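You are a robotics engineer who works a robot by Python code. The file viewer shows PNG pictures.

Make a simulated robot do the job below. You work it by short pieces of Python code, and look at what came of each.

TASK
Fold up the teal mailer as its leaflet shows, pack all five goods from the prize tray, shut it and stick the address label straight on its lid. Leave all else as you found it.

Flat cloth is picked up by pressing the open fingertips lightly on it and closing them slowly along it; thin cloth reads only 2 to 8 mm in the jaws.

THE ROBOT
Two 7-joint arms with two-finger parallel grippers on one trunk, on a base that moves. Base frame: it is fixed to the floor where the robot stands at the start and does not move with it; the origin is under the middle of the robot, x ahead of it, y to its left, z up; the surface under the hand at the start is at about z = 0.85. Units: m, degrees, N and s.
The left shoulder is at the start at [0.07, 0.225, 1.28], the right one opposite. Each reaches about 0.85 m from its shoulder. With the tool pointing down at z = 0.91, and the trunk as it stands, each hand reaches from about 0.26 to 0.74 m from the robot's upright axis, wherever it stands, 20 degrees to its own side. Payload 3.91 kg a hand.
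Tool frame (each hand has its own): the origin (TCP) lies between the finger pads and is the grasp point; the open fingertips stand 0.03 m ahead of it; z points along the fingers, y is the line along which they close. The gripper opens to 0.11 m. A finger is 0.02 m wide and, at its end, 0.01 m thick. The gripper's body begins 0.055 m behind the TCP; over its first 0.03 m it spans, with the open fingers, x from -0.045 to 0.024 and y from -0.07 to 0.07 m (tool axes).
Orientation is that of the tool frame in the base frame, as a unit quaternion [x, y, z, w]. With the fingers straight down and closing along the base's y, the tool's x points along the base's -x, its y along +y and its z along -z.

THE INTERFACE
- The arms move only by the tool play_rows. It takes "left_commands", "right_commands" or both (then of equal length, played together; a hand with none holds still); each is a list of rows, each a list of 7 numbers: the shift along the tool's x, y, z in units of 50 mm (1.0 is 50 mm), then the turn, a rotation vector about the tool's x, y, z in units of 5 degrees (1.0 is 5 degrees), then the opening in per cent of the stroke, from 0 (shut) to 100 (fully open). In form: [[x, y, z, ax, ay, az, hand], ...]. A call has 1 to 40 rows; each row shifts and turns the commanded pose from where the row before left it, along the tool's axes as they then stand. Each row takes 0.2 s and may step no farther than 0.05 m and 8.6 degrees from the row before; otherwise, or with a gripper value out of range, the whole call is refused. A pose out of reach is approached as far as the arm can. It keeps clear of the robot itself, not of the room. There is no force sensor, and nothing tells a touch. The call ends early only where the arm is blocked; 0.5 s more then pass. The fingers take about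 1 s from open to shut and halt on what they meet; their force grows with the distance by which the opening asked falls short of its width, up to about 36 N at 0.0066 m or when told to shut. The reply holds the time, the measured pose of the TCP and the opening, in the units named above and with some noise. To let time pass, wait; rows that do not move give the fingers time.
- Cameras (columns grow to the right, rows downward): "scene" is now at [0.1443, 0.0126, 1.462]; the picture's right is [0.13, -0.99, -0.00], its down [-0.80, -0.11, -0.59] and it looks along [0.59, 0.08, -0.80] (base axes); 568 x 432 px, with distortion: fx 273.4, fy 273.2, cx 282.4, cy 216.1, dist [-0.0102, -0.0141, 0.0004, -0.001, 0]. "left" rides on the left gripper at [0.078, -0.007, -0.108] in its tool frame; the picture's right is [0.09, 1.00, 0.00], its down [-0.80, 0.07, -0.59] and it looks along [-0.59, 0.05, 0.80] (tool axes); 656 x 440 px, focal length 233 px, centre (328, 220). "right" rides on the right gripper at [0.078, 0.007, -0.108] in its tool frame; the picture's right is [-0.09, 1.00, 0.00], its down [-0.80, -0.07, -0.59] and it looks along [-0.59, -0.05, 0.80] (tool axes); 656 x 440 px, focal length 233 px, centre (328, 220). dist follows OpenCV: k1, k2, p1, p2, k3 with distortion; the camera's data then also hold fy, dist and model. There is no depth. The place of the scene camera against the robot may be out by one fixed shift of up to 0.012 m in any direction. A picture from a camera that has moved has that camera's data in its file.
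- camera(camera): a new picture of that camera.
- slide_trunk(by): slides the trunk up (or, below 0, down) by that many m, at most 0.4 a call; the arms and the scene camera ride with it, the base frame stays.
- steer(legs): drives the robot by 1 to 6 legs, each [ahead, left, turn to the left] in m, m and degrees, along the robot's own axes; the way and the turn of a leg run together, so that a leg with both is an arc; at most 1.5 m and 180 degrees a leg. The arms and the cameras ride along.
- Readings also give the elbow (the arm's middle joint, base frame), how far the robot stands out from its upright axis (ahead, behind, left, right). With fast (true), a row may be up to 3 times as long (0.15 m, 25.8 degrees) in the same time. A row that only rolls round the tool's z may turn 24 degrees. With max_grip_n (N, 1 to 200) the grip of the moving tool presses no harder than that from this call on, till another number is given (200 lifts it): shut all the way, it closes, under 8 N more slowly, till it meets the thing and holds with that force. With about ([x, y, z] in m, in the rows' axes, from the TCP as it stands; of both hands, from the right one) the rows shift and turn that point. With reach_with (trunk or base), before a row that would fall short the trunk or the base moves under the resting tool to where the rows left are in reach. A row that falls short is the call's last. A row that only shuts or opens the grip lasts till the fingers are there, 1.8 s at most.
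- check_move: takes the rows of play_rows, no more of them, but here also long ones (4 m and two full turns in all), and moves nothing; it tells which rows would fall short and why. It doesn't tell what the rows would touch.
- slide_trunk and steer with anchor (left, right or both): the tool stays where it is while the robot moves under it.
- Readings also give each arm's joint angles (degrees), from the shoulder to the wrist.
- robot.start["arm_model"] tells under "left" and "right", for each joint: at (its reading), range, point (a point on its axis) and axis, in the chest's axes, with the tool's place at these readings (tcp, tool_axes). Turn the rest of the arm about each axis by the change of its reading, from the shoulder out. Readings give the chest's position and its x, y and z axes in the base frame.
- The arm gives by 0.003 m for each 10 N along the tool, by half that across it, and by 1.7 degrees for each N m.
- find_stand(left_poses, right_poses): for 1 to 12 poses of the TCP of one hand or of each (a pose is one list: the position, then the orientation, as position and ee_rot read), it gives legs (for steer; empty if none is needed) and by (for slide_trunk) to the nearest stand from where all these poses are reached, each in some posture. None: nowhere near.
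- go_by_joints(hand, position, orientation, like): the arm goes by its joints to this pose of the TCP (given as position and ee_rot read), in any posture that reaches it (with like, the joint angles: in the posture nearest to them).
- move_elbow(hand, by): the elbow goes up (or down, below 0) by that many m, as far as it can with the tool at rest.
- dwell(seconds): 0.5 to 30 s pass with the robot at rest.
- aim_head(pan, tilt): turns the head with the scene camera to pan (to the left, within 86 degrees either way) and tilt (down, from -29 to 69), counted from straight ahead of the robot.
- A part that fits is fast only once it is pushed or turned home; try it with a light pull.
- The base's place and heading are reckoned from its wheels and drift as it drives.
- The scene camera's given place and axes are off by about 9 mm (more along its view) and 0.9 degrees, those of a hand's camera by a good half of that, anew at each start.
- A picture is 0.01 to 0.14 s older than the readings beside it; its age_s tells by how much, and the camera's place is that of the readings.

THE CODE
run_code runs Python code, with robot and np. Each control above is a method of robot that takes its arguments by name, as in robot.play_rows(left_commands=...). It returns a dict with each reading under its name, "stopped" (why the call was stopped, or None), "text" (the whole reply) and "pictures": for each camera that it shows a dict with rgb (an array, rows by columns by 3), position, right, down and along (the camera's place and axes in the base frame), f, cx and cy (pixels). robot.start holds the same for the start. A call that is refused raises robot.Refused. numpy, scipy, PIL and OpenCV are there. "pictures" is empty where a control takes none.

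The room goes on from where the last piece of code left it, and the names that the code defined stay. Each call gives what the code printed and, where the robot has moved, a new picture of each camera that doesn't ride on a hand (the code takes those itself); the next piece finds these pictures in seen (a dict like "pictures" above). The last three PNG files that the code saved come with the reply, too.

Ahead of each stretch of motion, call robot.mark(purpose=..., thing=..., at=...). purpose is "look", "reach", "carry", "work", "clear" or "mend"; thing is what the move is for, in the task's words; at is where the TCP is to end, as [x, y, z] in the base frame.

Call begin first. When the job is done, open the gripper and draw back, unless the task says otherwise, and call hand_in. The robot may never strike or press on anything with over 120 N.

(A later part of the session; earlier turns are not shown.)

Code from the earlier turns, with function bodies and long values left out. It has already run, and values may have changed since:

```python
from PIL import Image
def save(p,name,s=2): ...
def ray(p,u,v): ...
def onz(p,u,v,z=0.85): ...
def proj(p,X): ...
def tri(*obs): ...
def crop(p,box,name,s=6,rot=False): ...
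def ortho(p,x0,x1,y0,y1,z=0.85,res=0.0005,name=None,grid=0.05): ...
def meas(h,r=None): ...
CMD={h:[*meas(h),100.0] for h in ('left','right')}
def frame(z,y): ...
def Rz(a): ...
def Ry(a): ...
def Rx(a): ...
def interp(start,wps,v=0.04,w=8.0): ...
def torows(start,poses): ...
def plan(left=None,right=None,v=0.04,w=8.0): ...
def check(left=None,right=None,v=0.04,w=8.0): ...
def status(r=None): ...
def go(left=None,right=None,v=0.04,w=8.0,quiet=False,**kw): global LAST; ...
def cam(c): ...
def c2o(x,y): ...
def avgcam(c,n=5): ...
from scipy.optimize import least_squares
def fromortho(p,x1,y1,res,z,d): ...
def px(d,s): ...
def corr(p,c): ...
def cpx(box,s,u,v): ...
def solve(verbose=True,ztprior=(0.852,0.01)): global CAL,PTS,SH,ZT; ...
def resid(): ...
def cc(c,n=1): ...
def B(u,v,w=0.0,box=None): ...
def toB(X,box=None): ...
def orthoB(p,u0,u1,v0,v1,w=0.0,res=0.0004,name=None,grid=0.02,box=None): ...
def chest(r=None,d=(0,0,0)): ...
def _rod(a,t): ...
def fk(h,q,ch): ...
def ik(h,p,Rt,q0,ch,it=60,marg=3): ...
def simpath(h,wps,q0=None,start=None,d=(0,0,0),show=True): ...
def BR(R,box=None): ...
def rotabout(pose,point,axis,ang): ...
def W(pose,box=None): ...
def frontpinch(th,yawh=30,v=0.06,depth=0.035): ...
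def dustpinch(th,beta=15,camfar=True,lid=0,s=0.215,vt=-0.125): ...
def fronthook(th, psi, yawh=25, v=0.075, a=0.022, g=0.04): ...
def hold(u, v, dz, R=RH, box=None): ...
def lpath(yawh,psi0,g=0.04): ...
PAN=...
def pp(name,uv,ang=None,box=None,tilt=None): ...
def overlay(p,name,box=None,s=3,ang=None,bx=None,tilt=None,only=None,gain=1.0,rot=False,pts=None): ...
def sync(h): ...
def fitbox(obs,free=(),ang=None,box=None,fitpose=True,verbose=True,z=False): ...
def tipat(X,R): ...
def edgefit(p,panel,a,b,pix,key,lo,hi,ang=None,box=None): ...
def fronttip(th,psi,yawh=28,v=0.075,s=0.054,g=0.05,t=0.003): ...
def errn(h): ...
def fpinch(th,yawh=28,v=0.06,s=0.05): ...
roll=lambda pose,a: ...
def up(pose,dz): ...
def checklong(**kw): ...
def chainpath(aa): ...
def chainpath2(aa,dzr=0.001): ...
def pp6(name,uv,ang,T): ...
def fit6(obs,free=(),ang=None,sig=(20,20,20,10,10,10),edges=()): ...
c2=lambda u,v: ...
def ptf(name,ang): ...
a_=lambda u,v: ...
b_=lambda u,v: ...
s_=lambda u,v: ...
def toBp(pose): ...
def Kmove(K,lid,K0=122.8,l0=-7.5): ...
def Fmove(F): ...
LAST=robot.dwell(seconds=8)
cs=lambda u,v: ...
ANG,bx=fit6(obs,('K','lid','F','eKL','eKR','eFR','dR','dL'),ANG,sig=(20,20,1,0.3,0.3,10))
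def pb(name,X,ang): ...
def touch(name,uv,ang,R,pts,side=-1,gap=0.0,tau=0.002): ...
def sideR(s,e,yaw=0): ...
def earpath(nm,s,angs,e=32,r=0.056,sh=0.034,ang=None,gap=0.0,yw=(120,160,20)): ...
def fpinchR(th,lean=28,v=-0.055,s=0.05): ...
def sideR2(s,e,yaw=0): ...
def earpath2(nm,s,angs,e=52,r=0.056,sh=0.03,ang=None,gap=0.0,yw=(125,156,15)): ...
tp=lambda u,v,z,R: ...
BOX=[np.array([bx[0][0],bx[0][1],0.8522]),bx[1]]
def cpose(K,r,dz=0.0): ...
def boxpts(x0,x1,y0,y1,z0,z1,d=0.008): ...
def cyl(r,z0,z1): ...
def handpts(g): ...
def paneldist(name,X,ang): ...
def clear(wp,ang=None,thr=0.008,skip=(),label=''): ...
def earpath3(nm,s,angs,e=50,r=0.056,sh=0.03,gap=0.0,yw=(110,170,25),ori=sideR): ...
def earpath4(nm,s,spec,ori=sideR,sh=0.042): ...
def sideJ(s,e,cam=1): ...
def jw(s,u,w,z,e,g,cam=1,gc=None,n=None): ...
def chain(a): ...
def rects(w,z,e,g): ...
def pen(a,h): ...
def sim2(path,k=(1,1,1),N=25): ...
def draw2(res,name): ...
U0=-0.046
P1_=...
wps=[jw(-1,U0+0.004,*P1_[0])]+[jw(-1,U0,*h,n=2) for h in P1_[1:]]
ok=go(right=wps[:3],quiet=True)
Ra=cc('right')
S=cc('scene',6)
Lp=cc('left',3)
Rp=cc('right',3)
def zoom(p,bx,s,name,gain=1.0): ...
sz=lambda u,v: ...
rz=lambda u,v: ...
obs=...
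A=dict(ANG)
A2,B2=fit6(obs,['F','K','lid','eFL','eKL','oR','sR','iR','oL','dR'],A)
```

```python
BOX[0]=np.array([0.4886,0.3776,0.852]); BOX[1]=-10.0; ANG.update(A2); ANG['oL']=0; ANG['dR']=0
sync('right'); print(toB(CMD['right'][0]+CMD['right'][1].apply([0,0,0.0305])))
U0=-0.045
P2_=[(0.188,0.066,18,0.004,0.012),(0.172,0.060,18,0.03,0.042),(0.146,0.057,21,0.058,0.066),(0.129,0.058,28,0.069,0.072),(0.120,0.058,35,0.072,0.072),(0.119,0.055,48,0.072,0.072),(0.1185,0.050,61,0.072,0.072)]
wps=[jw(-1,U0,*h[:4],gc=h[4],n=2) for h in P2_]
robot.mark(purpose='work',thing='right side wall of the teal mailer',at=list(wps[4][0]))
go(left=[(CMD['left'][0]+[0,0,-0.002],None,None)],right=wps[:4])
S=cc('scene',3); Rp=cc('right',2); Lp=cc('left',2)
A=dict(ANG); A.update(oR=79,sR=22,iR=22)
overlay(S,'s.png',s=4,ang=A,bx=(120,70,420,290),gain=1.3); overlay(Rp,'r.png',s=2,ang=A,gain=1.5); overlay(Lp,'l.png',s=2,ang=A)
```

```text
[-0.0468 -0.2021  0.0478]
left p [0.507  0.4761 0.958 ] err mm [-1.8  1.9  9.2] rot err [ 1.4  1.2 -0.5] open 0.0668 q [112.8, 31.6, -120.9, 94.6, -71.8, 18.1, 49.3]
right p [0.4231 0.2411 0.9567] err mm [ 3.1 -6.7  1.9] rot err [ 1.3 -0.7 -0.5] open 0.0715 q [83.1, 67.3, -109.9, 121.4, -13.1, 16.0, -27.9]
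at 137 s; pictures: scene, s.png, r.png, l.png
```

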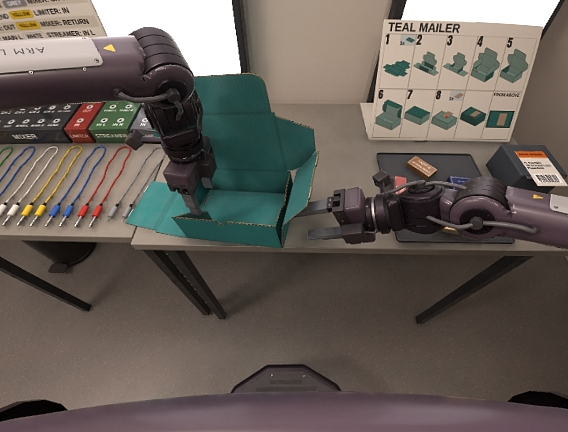

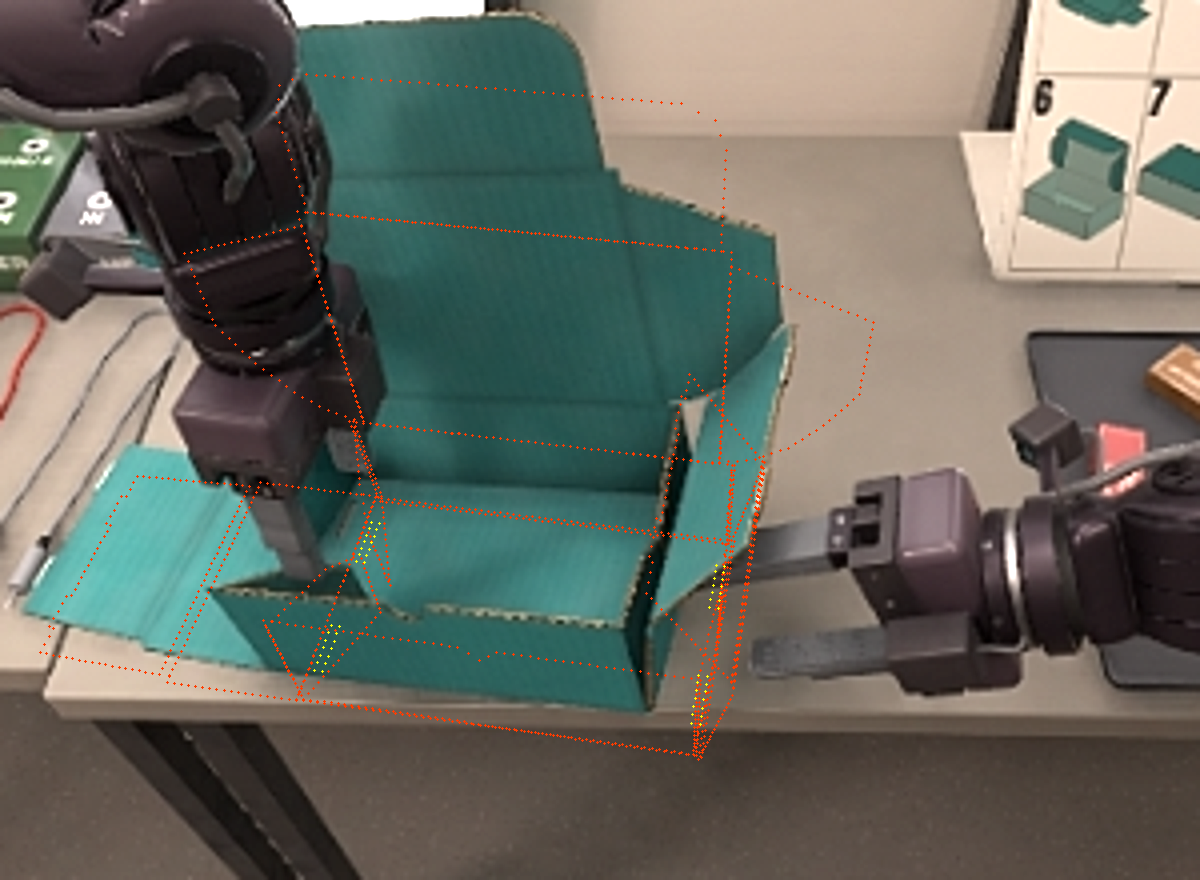

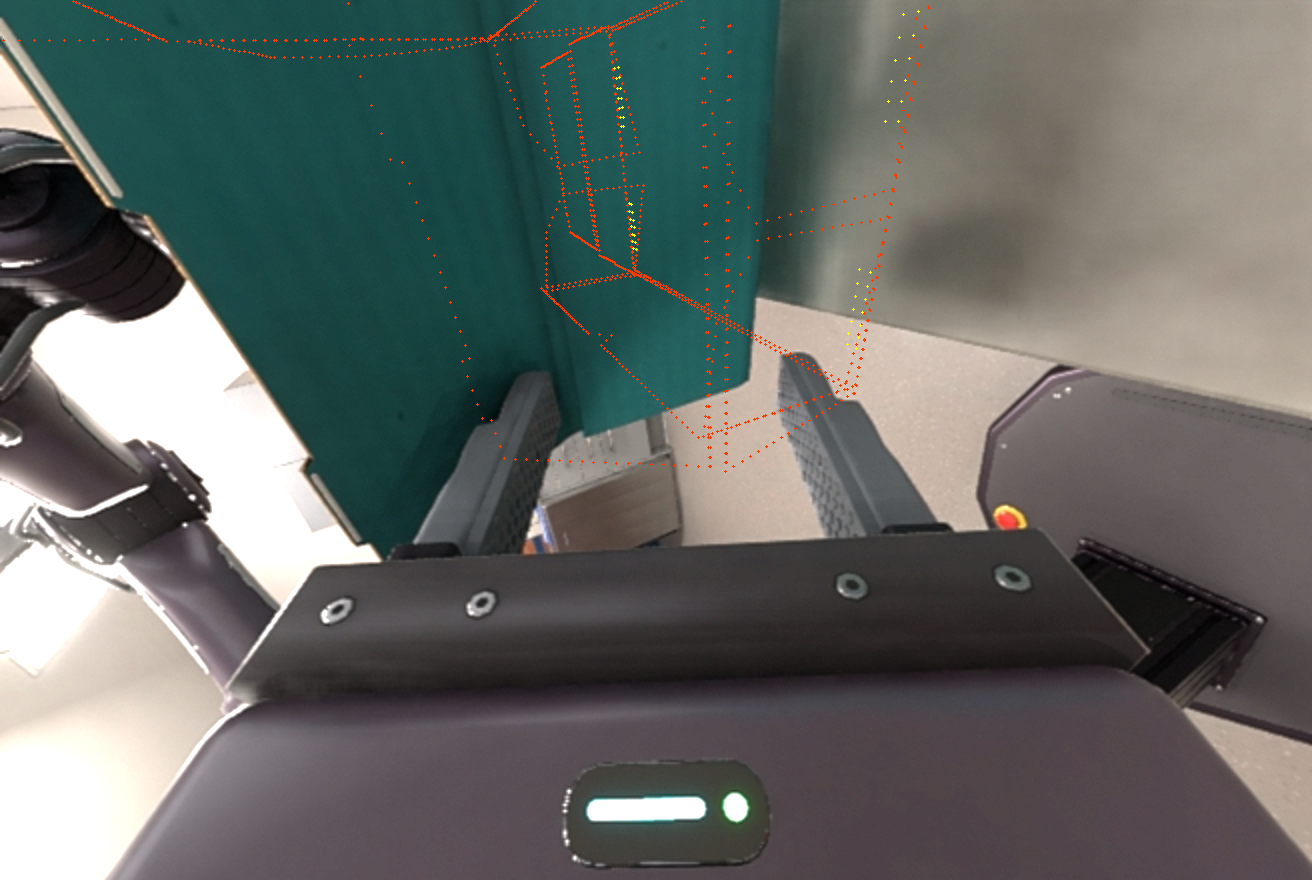

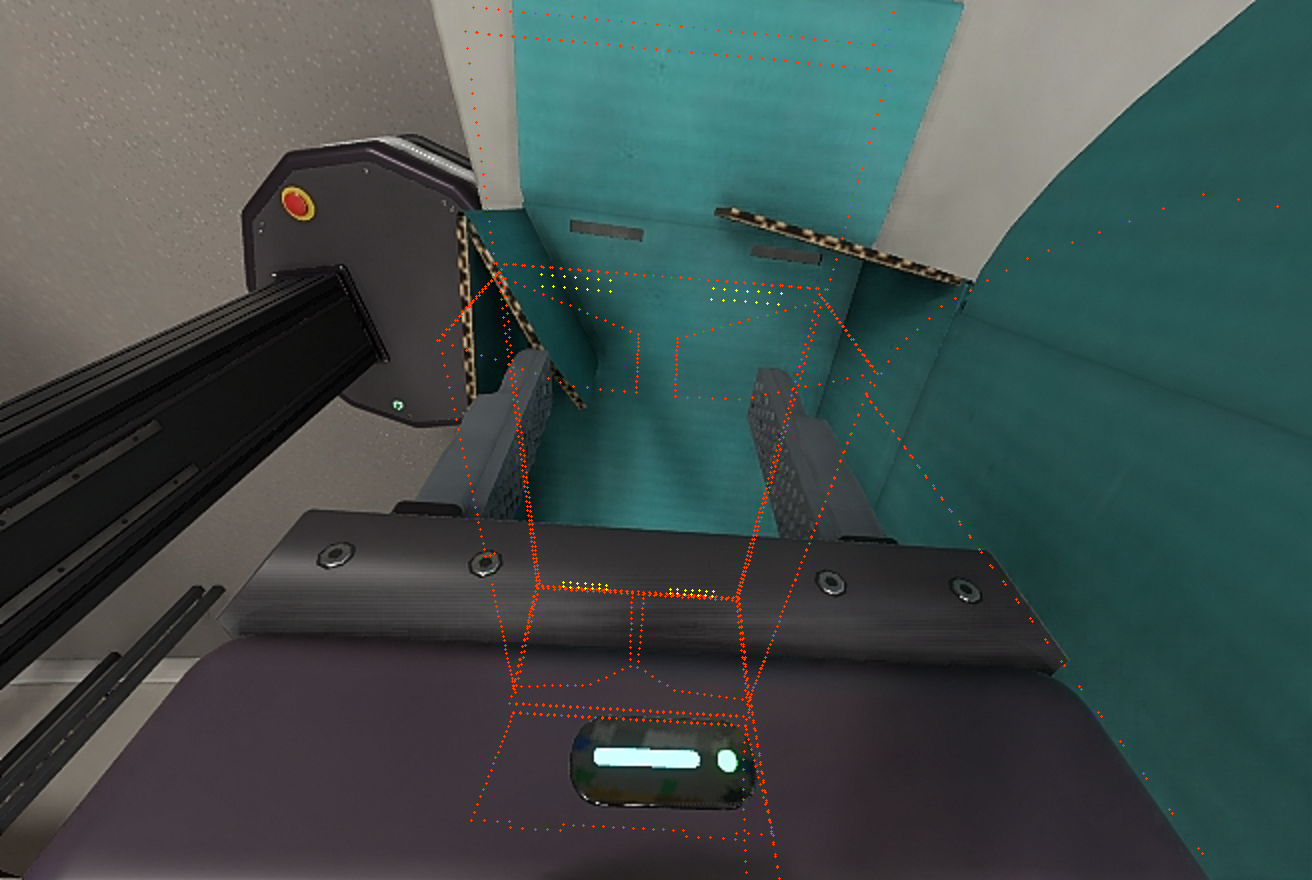

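```python
S=cc('scene',6); Lp=cc('left',3); Rp=cc('right',3)
zoom(S,(110,65,370,270),5,'s.png',1.4); zoom(S,(255,110,345,255),8,'s2.png',1.6); zoom(S,(95,160,185,250),10,'s3.png',1.2)
```

```text
at 137 s; pictures: s.png, s2.png, s3.png
```

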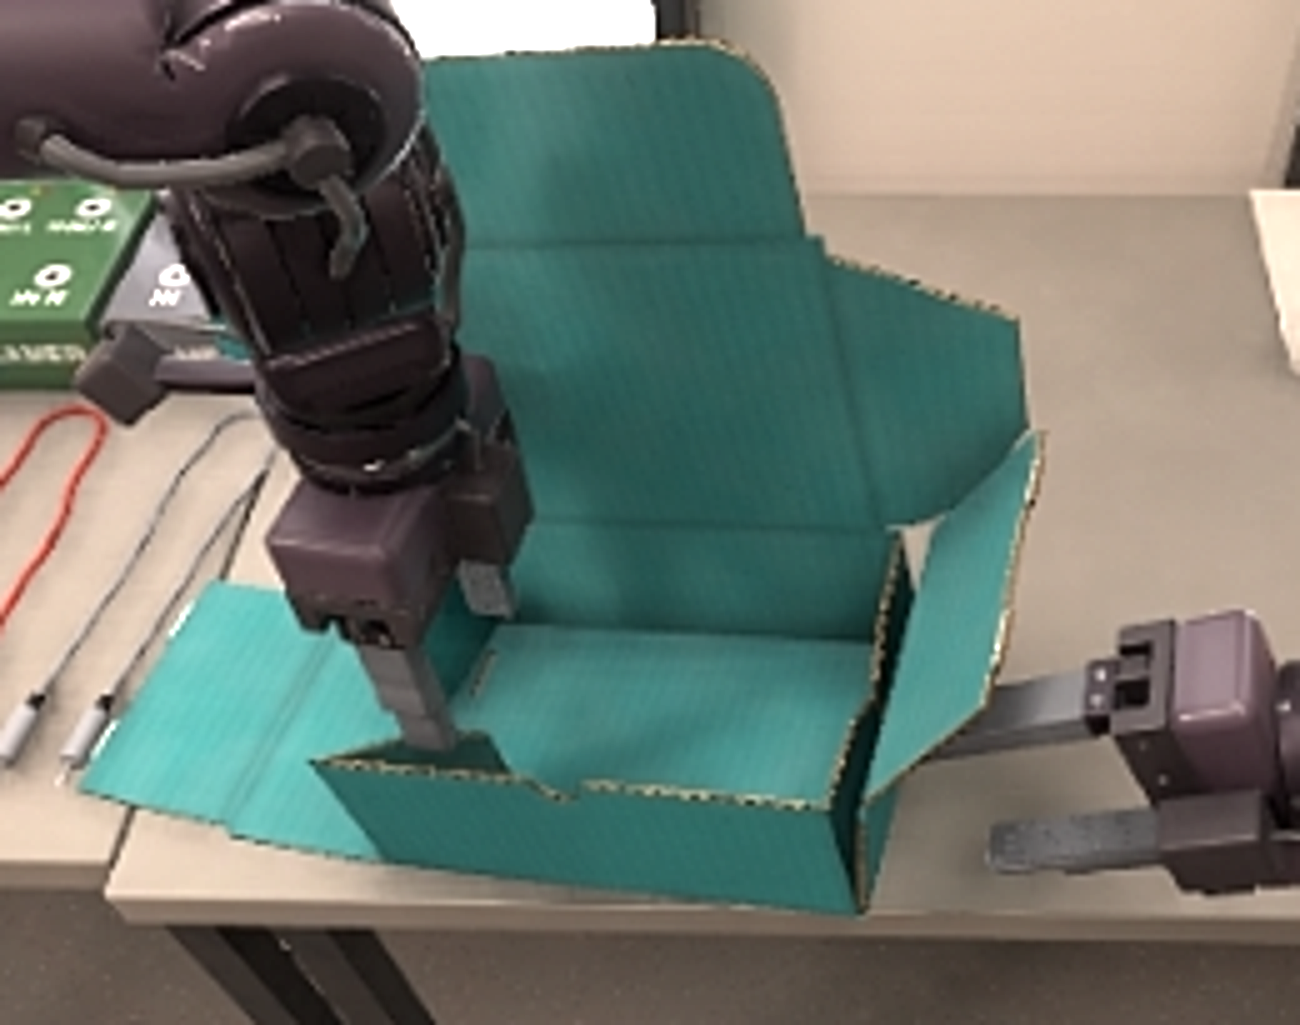

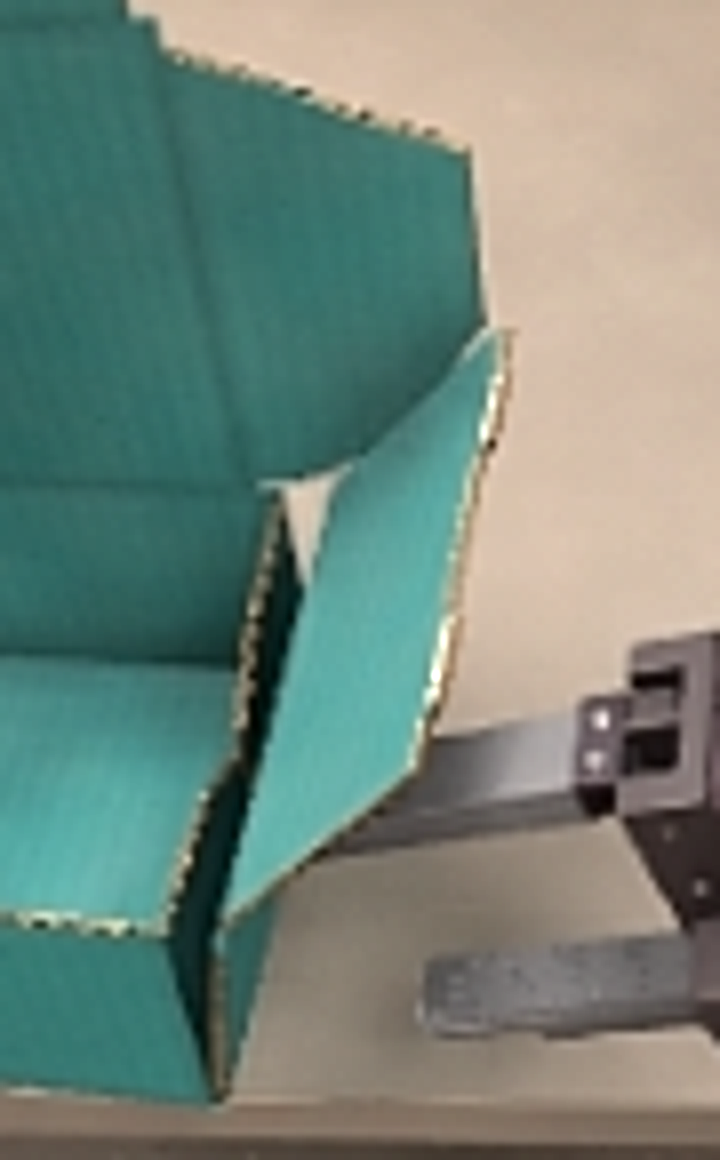

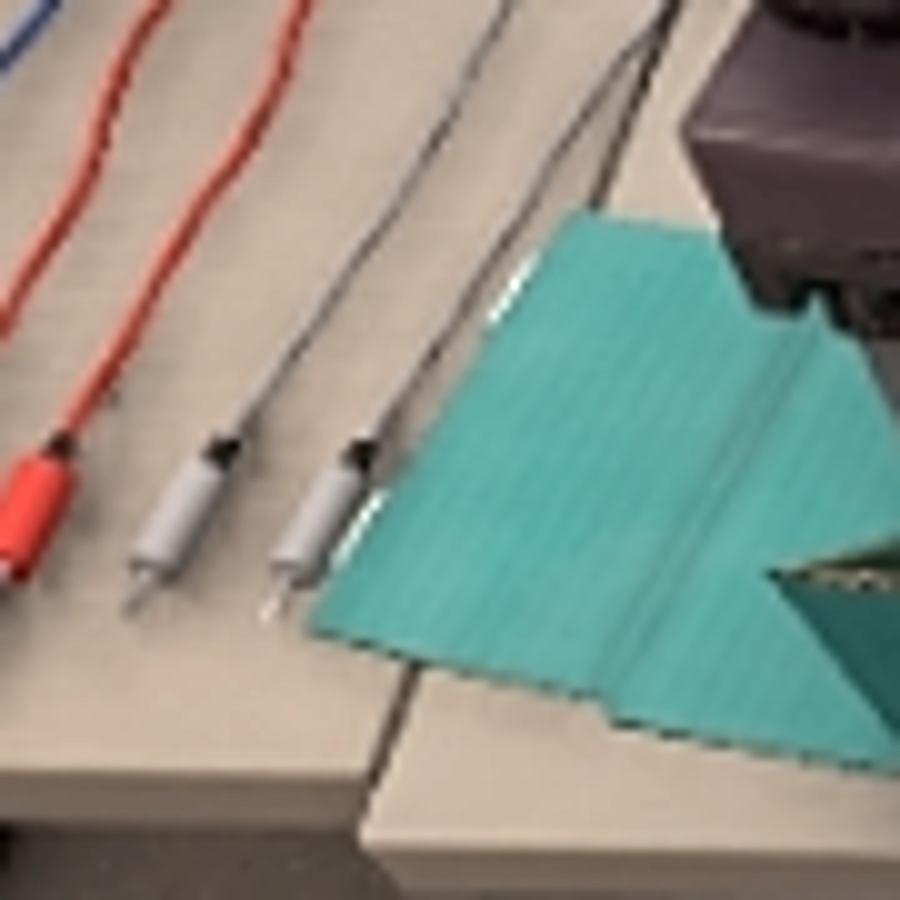

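```python
sz=lambda u,v: cpx((110,65),5,u,v)
obs=[(Lp,'oL',(0.075,0.1935),c2(963,3)),
(Lp,'base',(-0.0545,0.112),c2(571,220)),(Lp,'base',(-0.0235,0.112),c2(644,228)),(Lp,'base',(0.0235,0.112),c2(752,245)),(Lp,'base',(0.0545,0.112),c2(823,253)),
(Lp,'F',(-0.152,0.1125,-0.0014),c2(462,214)),(Lp,'eFL',(-0.133,0.182,-0.0014),c2(583,408)),(Lp,'eKL',(0.133,0.182,-0.0014),c2(728,212)),(Lp,'K',(0.151,0.1125,-0.0014),c2(970,283)),
(S,'F',(-0.152,0.1125,-0.0014),sz(312,764)),(S,'F',(-0.152,-0.1125,-0.0014),sz(829,806)),(S,'F',(-0.074,-0.1125,-0.0028),sz(859,912)),
(S,'iL',(-0.068,0.276),sz(80,789)),(S,'iL',(0.068,0.276),sz(215,581)),(S,'iR',(0.068,-0.276,-0.0014),sz(1041,432)),(S,'iR',(-0.068,-0.276,-0.0014),sz(986,704)),
(S,'oR',(-0.075,-0.1935,-0.0014),sz(862,812)),(S,'lid',(0.294,-0.104),sz(823,238)),(S,'dR',(0.262,-0.173),sz(1018,320)),(S,'K',(0.151,-0.1125,-0.0014),sz(901,528)),(S,'oL',(-0.075,0.1935),sz(228,836)),
(Rp,'iR',(0.028,-0.279,-0.0028),c2(112,208)),(Rp,'iR',(-0.028,-0.279,-0.0028),c2(304,474)),(Rp,'oR',(-0.075,-0.1935,-0.0028),c2(584,432)),(Rp,'oR',(-0.075,-0.1155,-0.0028),c2(748,380))]
A=dict(ANG); A.update(oR=75,sR=-10,iR=-10,eFL=160,eKL=85,oL=10)
def fit6b(obs,free=(),ang=None,sig=(30,30,30,20,20,20)):
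    ang=dict(ang or ANG)
    def un(x):
        a=dict(ang); a.update(zip(free,x[6:])); return a,(BOX[0]+x[:3]*0.001,Rz(BOX[1]+x[5])*Rx(x[3])*Ry(x[4]))
    def res(x):
        a,T=un(x); r=list(np.ravel([proj(p,pp6(n,uv,a,T))[0]-np.array(q) for p,n,uv,q in obs]))
        return np.r_[r,x[:6]/np.array(sig),(x[6:]-[ang[k] for k in free])/40]
    s=least_squares(res,np.r_[np.zeros(6),[ang[k] for k in free]],loss='soft_l1'); a,T=un(s.x)
    print('c',np.round(T[0],4),'roll,pitch',np.round(s.x[3:5],1),'yaw',round(BOX[1]+s.x[5],1),{k:round(float(a[k]),1) for k in free},'res',np.round(s.fun[:2*len(obs)],1).tolist())
    return a,T,[T[0],BOX[1]+s.x[5]]
A2,T2,B2=fit6b(obs,['F','K','lid','eFL','eKL','oR','sR','iR','oL','dR'],A)
for h in ('left','right'):
    p,R=meas(h); g=LAST[h+'_opening']
    for sg in (-1,1): print(h,sg,np.round(T2[1].inv().apply(p+R.apply([0,sg*(g/2+0.0045),0.0305])-T2[0]),4))
print(np.round(pb('dR',[0.19,-0.158,0],A2),4),np.round(pb('iR',[0.07,-0.24,0],A2),4))
print(np.round(pp6('base',PAN['base'][3],A2,T2),4))
```

```text
c [0.5016 0.399  0.8713] roll,pitch [-8.9 -0.7] yaw -12.7 {'F': 93.0, 'K': 91.1, 'lid': -3.2, 'eFL': 151.2, 'eKL': 81.9, 'oR': 85.0, 'sR': -22.6, 'iR': -12.1, 'oL': 8.0, 'dR': 2.9} res [0.4, 0.9, -0.4, -0.5, -0.1, 0.4, 0.8, -0.8, 0.9, -0.1, 0.0, 1.3, -0.1, -0.2, 0.9, 0.2, -0.5, 0.1, -1.1, -0.4, -1.2, 0.2, -0.6, 1.4, -0.9, 1.6, -1.7, 0.8, -3.1, -1.2, -3.9, 1.5, -3.3, 1.8, -1.7, -0.3, -0.7, -0.2, -0.9, 0.8, -0.7, 0.3, -0.6, -1.7, 2.1, 1.1, -0.1, 2.0, 1.5, 2.6]
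left -1 [-0.0494  0.0661  0.0688]
left 1 [0.0263 0.0687 0.0664]
right -1 [-0.0427 -0.1411  0.0875]
right 1 [-0.0417 -0.1656  0.0108]
[ 0.0699 -0.1579  0.1147] [ 0.07   -0.1497  0.1137]
[[0.4043 0.3038 0.8882]
 [0.5487 0.2716 0.8901]
 [0.5989 0.4942 0.8544]
 [0.4544 0.5264 0.8525]]
at 137 s; pictures: none, as the robot has not moved
```

```python
BOX[0]=np.array([0.5015,0.3976,0.852]); BOX[1]=-12.6
wps=[jw(-1,-0.042,0.172,0.055,25,0.055,gc=0.05,n=3),jw(-1,-0.042,0.186,0.048,20,0.04,n=2)]
robot.mark(purpose='mend',thing='right side wall of the teal mailer',at=list(wps[-1][0]))
go(right=wps)
S=cc('scene',5); Rp=cc('right',3); Lp=cc('left',3)
A=dict(ANG); A.update(oR=66,sR=-8,iR=-4,F=90,K=72,lid=-3,eFL=151,eKL=82); ANG.update(A)
overlay(S,'s.png',s=5,ang=A,bx=(110,65,370,270),gain=1.3); overlay(Rp,'r.png',s=2,ang=A,gain=1.5); overlay(Lp,'l.png',s=2,ang=A)
```

```text
left p [0.5086 0.4718 0.9545] err mm [-0.2 -2.4  5.7] rot err [0.  0.5 0. ] open 0.0659 q [112.5, 32.4, -120.4, 95.7, -70.4, 17.2, 50.7]
right p [0.4178 0.2043 0.9312] err mm [2.6 0.4 2. ] rot err [-0.  -0.3 -0.1] open 0.0397 q [79.2, 72.8, -115.8, 118.7, -2.3, 23.9, -33.7]
at 138 s; pictures: scene, s.png, r.png, l.png
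```

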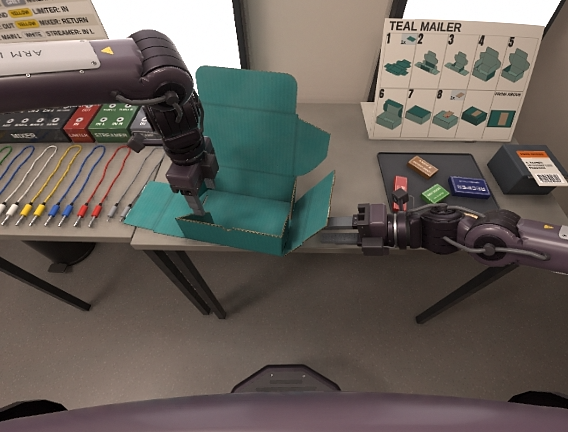

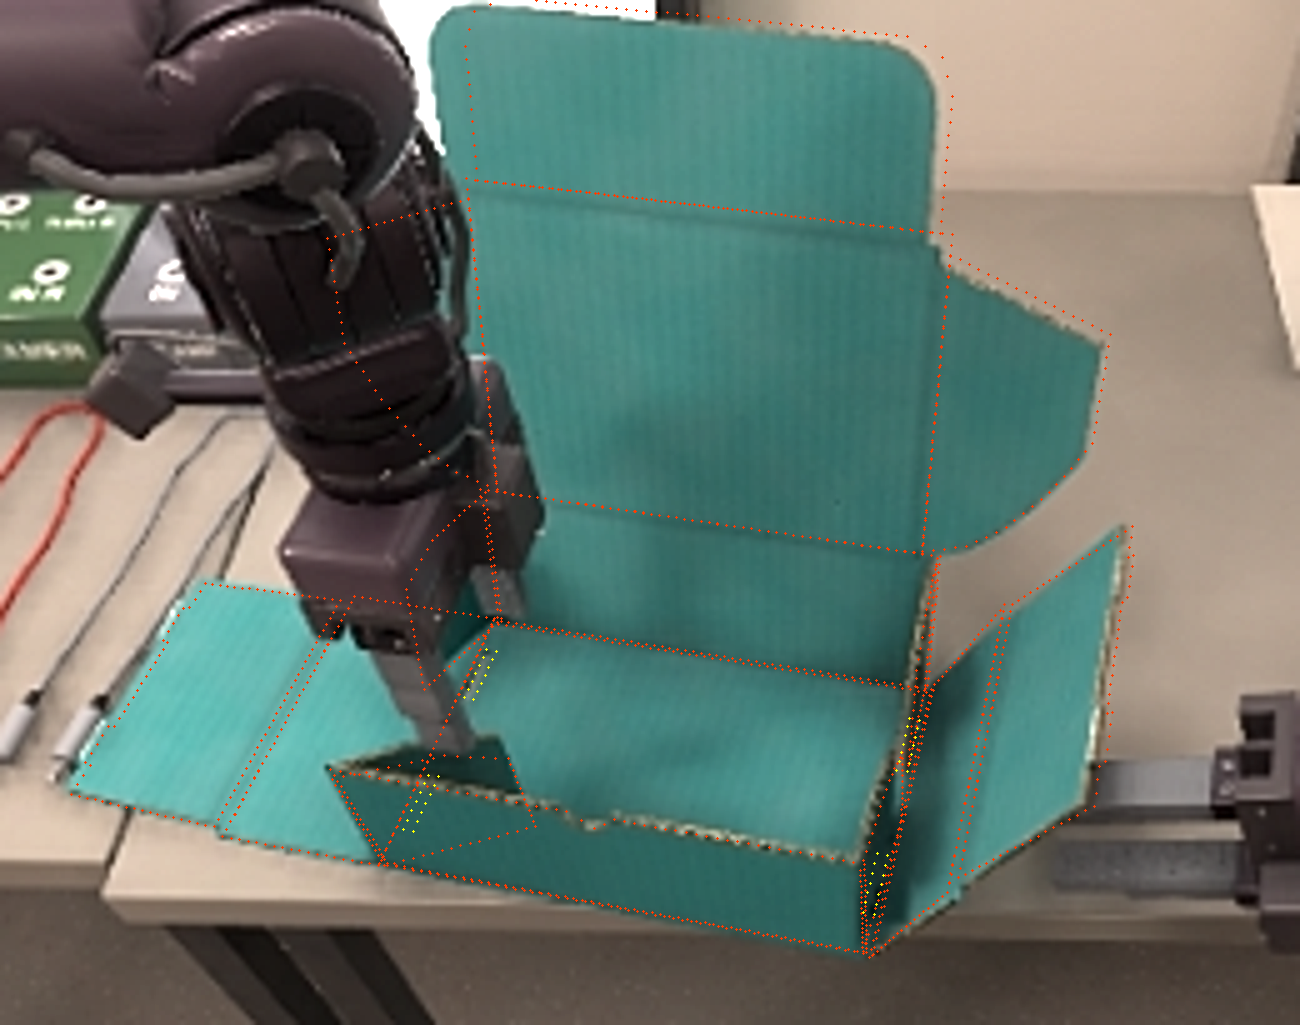

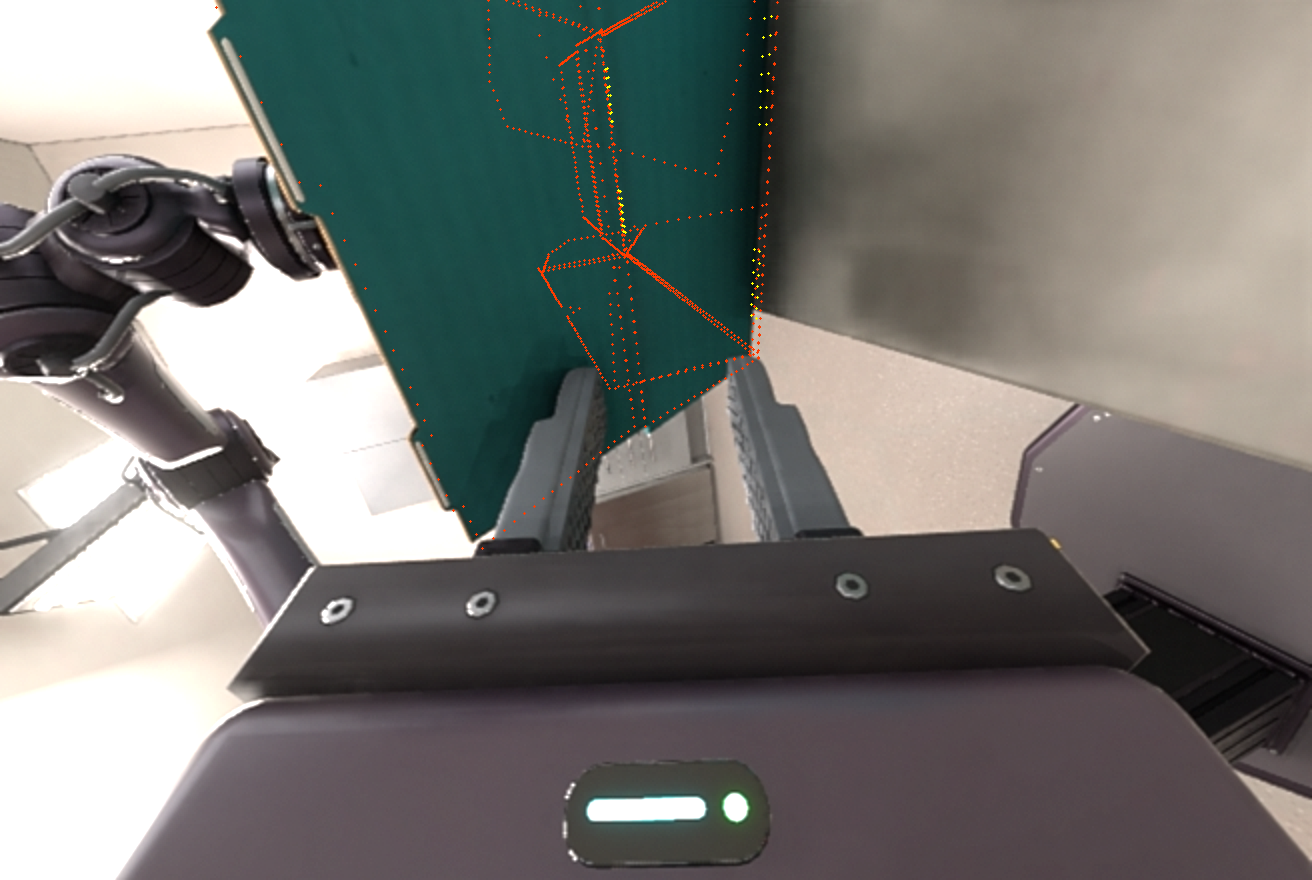

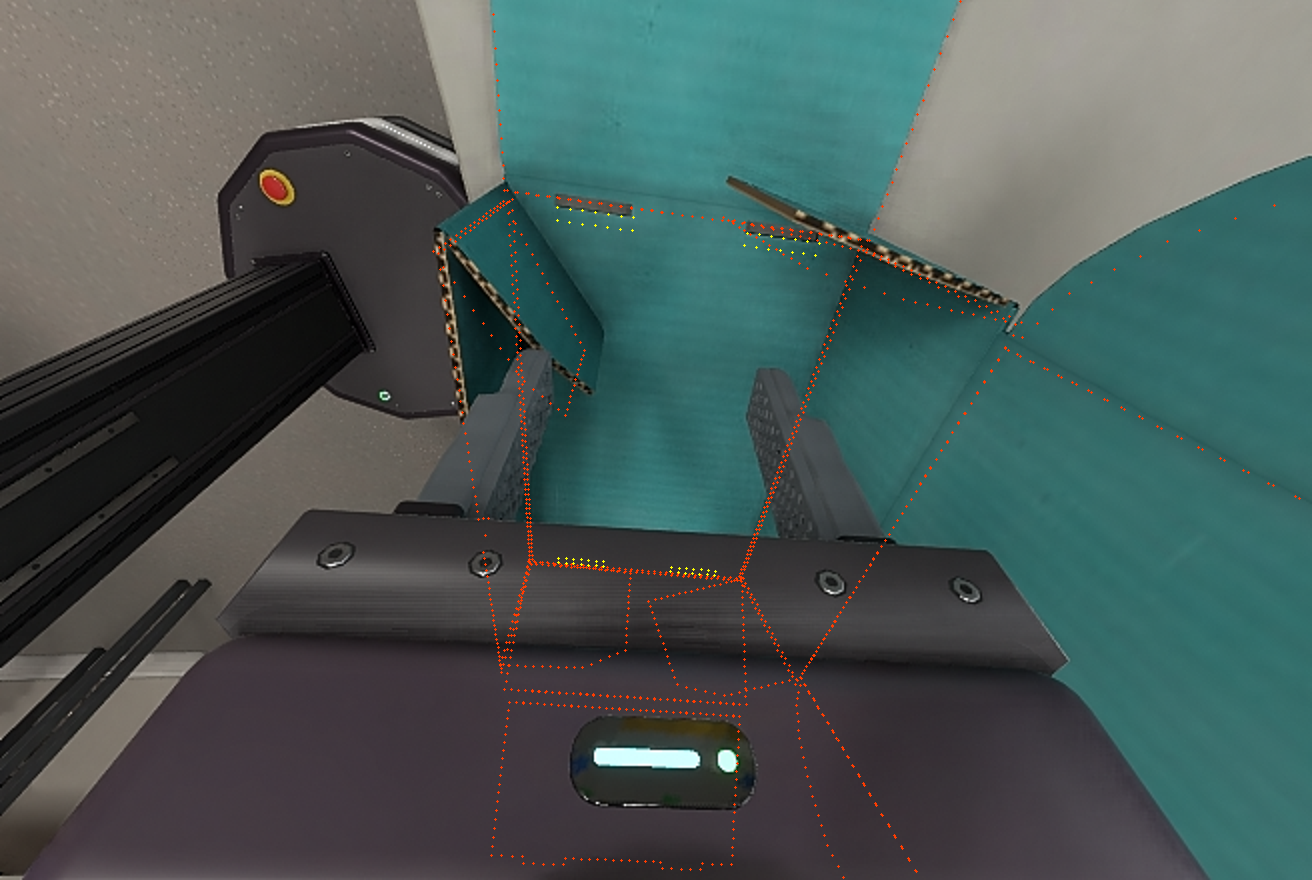

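```python
obs=[(Lp,'base',(-0.0545,0.112),c2(557,194)),(Lp,'base',(-0.0235,0.112),c2(633,204)),(Lp,'base',(0.0235,0.112),c2(746,221)),(Lp,'base',(0.0545,0.112),c2(820,231)),
(Lp,'F',(-0.152,0.1125,-0.0014),c2(440,231)),(Lp,'eFL',(-0.133,0.182,-0.0014),c2(592,392)),(Lp,'eKL',(0.133,0.182,-0.0014),c2(797,214)),(Lp,'K',(0.151,0.1125,-0.0014),c2(1018,305)),
(S,'F',(-0.152,0.1125,-0.0014),sz(328,768)),(S,'F',(-0.152,-0.1125,-0.0014),sz(860,860)),(S,'F',(-0.074,-0.1125,-0.0028),sz(866,955)),
(S,'iL',(-0.068,0.276),sz(68,791)),(S,'iL',(0.068,0.276),sz(201,580)),(S,'iR',(0.068,-0.276,-0.0014),sz(1125,526)),(S,'iR',(-0.068,-0.276,-0.0014),sz(1087,802)),
(S,'oR',(-0.075,-0.1935,-0.0014),sz(960,891)),(S,'lid',(0.294,-0.104),sz(940,246)),(S,'dR',(0.262,-0.173),sz(1105,346)),(S,'oL',(-0.075,0.1935),sz(217,836)),
(Rp,'iR',(0.028,-0.279,-0.0028),c2(298,210)),(Rp,'iR',(-0.028,-0.279,-0.0028),c2(410,438)),(Rp,'oR',(-0.075,-0.1935,-0.0028),c2(648,428))]
A2,T2,B2=fit6b(obs,['F','K','lid','eFL','eKL','oR','sR','iR'],ANG,sig=(30,30,3,1,1,20))
BOX[0]=np.array([*B2[0][:2],0.852]); BOX[1]=B2[1]; ANG.update(A2)
pl,Rl=meas('left'); print(toB(pl), (Rz(-BOX[1])*Rl).as_matrix().round(2))
RL=BR(frame([0,0,-1],[1,0,0])); print((Rz(-BOX[1])*RL).as_matrix().round(2))
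lw=[(CMD['left'][0],None,None,2),(pl+[0,0,0.012],None,None,1),(B(-0.008,0.058,0.031+0.098),RL,None,2),(B(-0.005,0.055,0.031+0.088),RL,None,1),(B(-0.005,0.055,0.031+0.008),RL,None,3),(B(-0.005,0.055,0.031-0.0065),RL,None,2)]
A=dict(ANG); A.update(F=75,eFL=80)
clear((lw[-1][0],RL,60),A,thr=0.015,label='L down')
rw=[jw(-1,-0.044,0.207,0.040,22,0.03,n=3)]
print(toB(CMD['right'][0]+CMD['right'][1].apply([0,0,.03])))
robot.mark(purpose='mend',thing='teal mailer (hold its floor down)',at=list(lw[-1][0]))
go(left=lw,right=rw)
S=cc('scene',5); Rp=cc('right',3); Lp=cc('left',3)
ANG.update(F=75,eFL=80,oR=48)
overlay(S,'s.png',s=5,bx=(110,65,370,270),gain=1.3); overlay(Rp,'r.png',s=2,gain=1.5); overlay(Lp,'l.png',s=2)
```

```text
c [0.5012 0.4021 0.8521] roll,pitch [-0.5 -0.4] yaw -12.9 {'F': 92.5, 'K': 76.2, 'lid': -3.9, 'eFL': 144.0, 'eKL': 77.1, 'oR': 64.3, 'sR': -6.1, 'iR': 1.4} res [-0.7, -0.3, 0.1, 0.3, 0.7, 0.1, 0.4, 0.5, 0.2, 0.0, 0.0, 0.1, 0.5, 0.2, -1.3, 1.1, -1.5, -0.2, -1.9, 0.3, -2.5, 0.8, -0.5, 0.7, -0.3, 0.7, -2.5, -0.8, -3.7, 0.5, -3.9, 1.3, -1.5, -0.4, -1.9, -0.3, -0.5, 0.1, -0.6, -4.8, 2.6, 2.1, 0.2, 0.6]
[-0.0084  0.0696  0.1025] [[-0.04  1.   -0.01]
 [ 1.    0.04 -0.  ]
 [-0.   -0.01 -1.  ]]
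[[ 0.  1.  0.]
 [ 1.  0.  0.]
 [ 0.  0. -1.]]
L down [-0.005  0.055 -0.006] ['tips-base 0', 'tips-table -4']
[-0.0396 -0.1842  0.067 ]
left p [0.5093 0.456  0.8825] err mm [ 0.6 -0.8  6. ] rot err [ 0.2 -0.1 -0.1] open 0.0662 q [103.9, 28.1, -123.1, 91.7, -63.2, 11.2, 49.5]
right p [0.4086 0.1891 0.9178] err mm [1.7 0.9 0.5] rot err [-0.1 -0.  -0.1] open 0.0297 q [78.4, 74.5, -116.7, 118.3, -3.6, 24.2, -35.9]
at 141 s; pictures: scene, s.png, r.png, l.png
```

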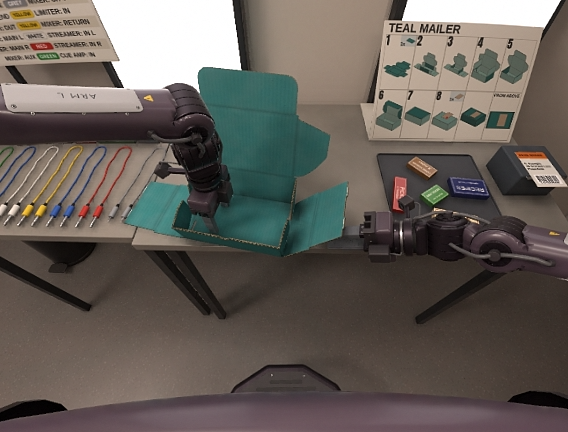

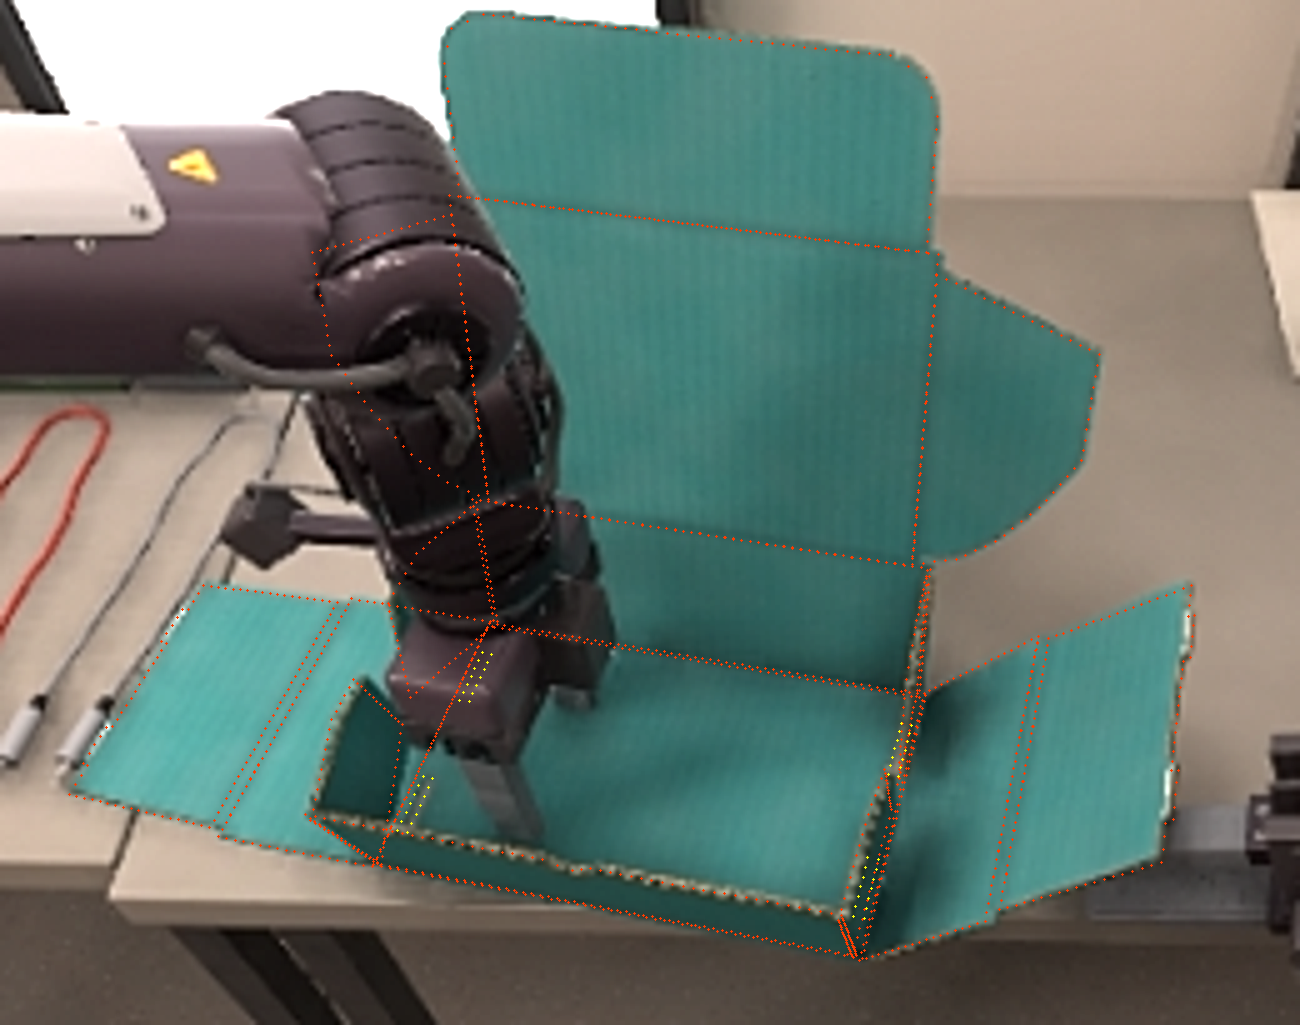

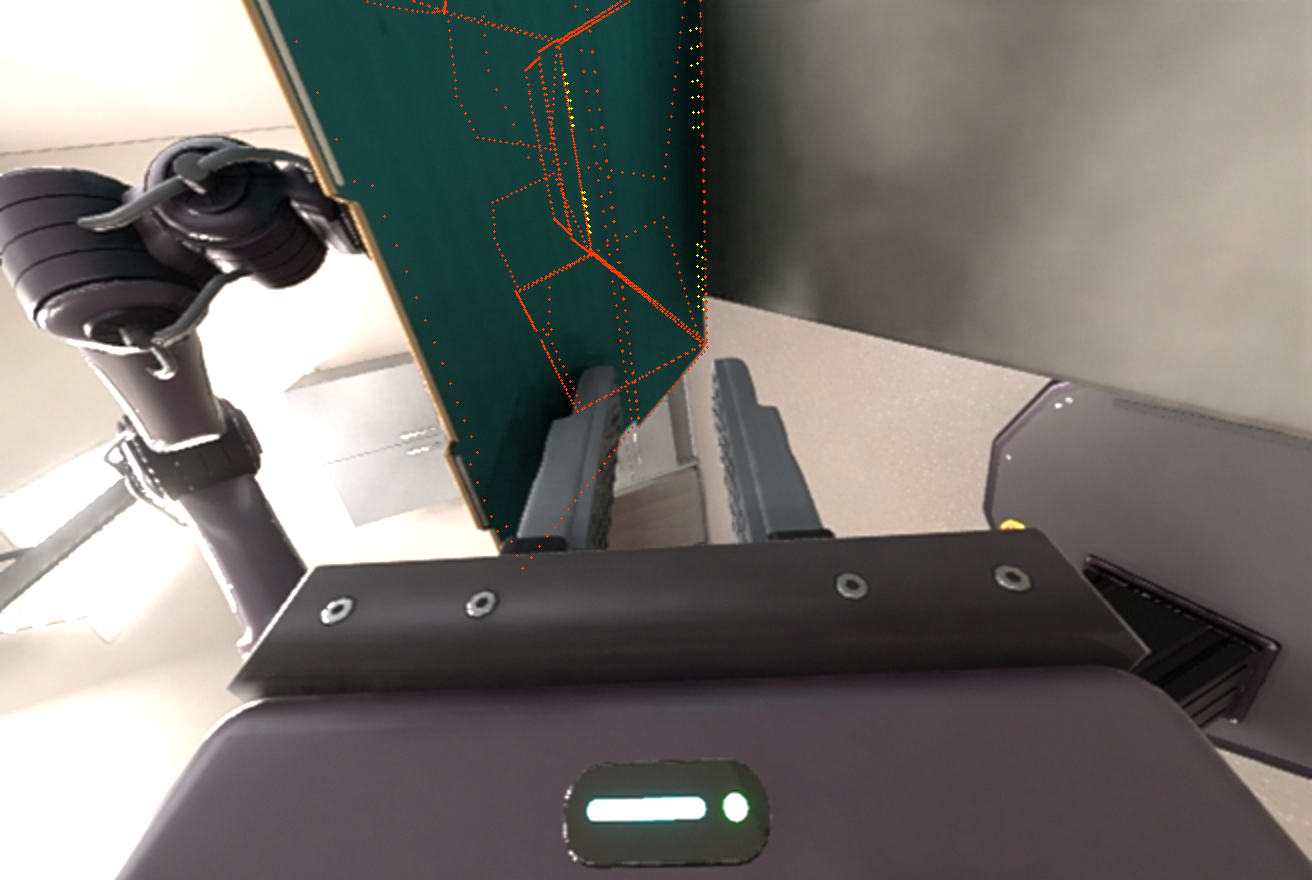

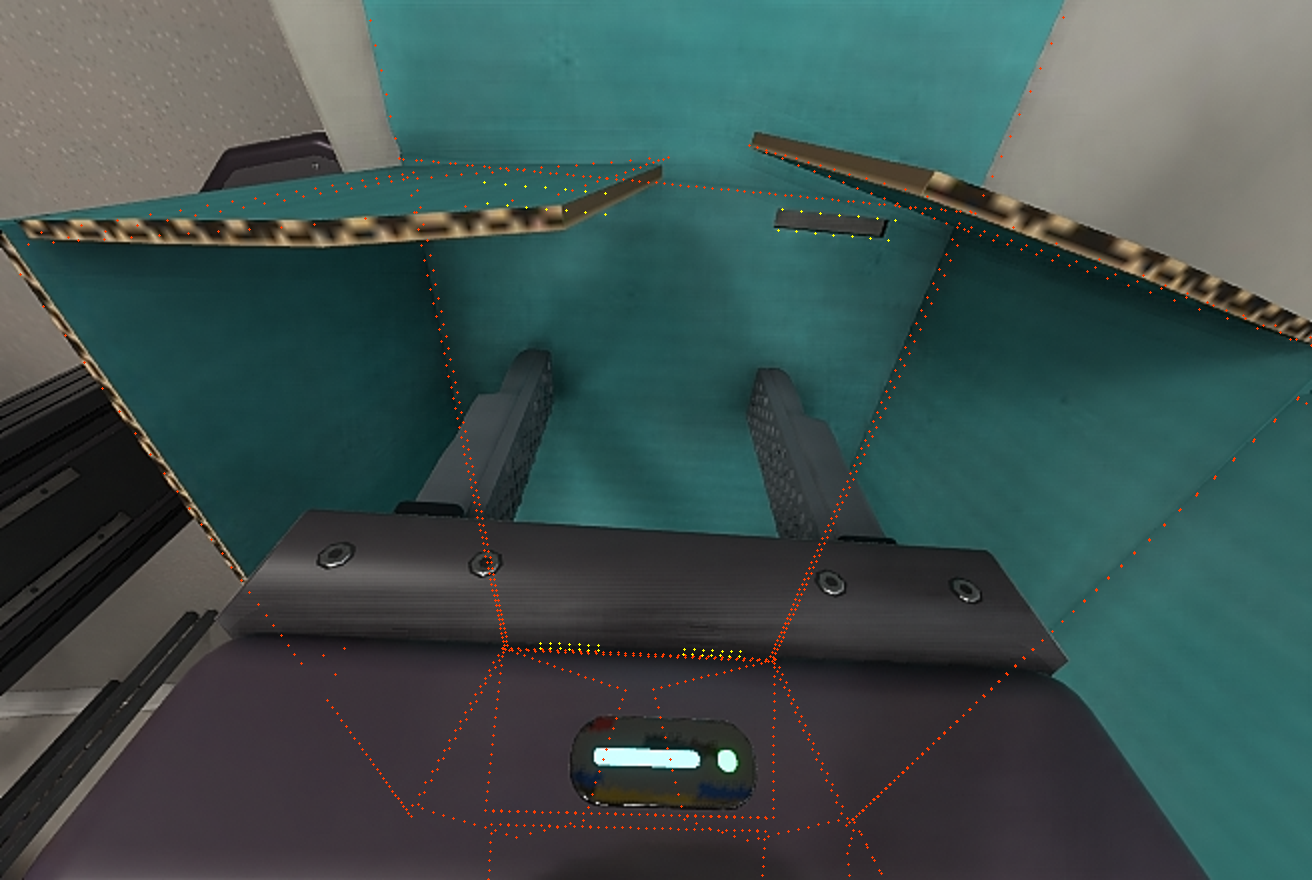

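```python
sync('right'); U0=-0.042
P2_=[(0.178,0.056,20,0.042,0.052),(0.148,0.057,22,0.058,0.066),(0.131,0.058,28,0.069,0.072),(0.121,0.058,36,0.072,0.072)]
wps=[jw(-1,U0,*h[:4],gc=h[4],n=2) for h in P2_]
robot.mark(purpose='work',thing='right side wall of the teal mailer',at=list(wps[-1][0]))
go(right=wps)
S=cc('scene',3); Rp=cc('right',2); Lp=cc('left',2)
A=dict(ANG); A.update(oR=86,sR=28,iR=26,eFR=88,eKR=88)
overlay(S,'s.png',s=5,ang=A,bx=(110,65,370,270),gain=1.3); overlay(Rp,'r.png',s=2,ang=A,gain=1.5); overlay(Lp,'l.png',s=2,ang=A)
```

```text
left p [0.5094 0.4559 0.8825] err mm [ 0.7 -0.9  6. ] rot err [ 0.1 -0.1 -0.1] open 0.0662 q [103.9, 28.2, -123.1, 91.8, -63.2, 11.2, 49.5]
right p [0.434  0.29   0.9587] err mm [ 1.6 -0.2  1.6] rot err [ 0.3 -0.5 -0.3] open 0.0722 q [87.2, 56.1, -108.0, 121.1, -20.6, 3.2, -17.5]
at 143 s; pictures: scene, s.png, r.png, l.png
```

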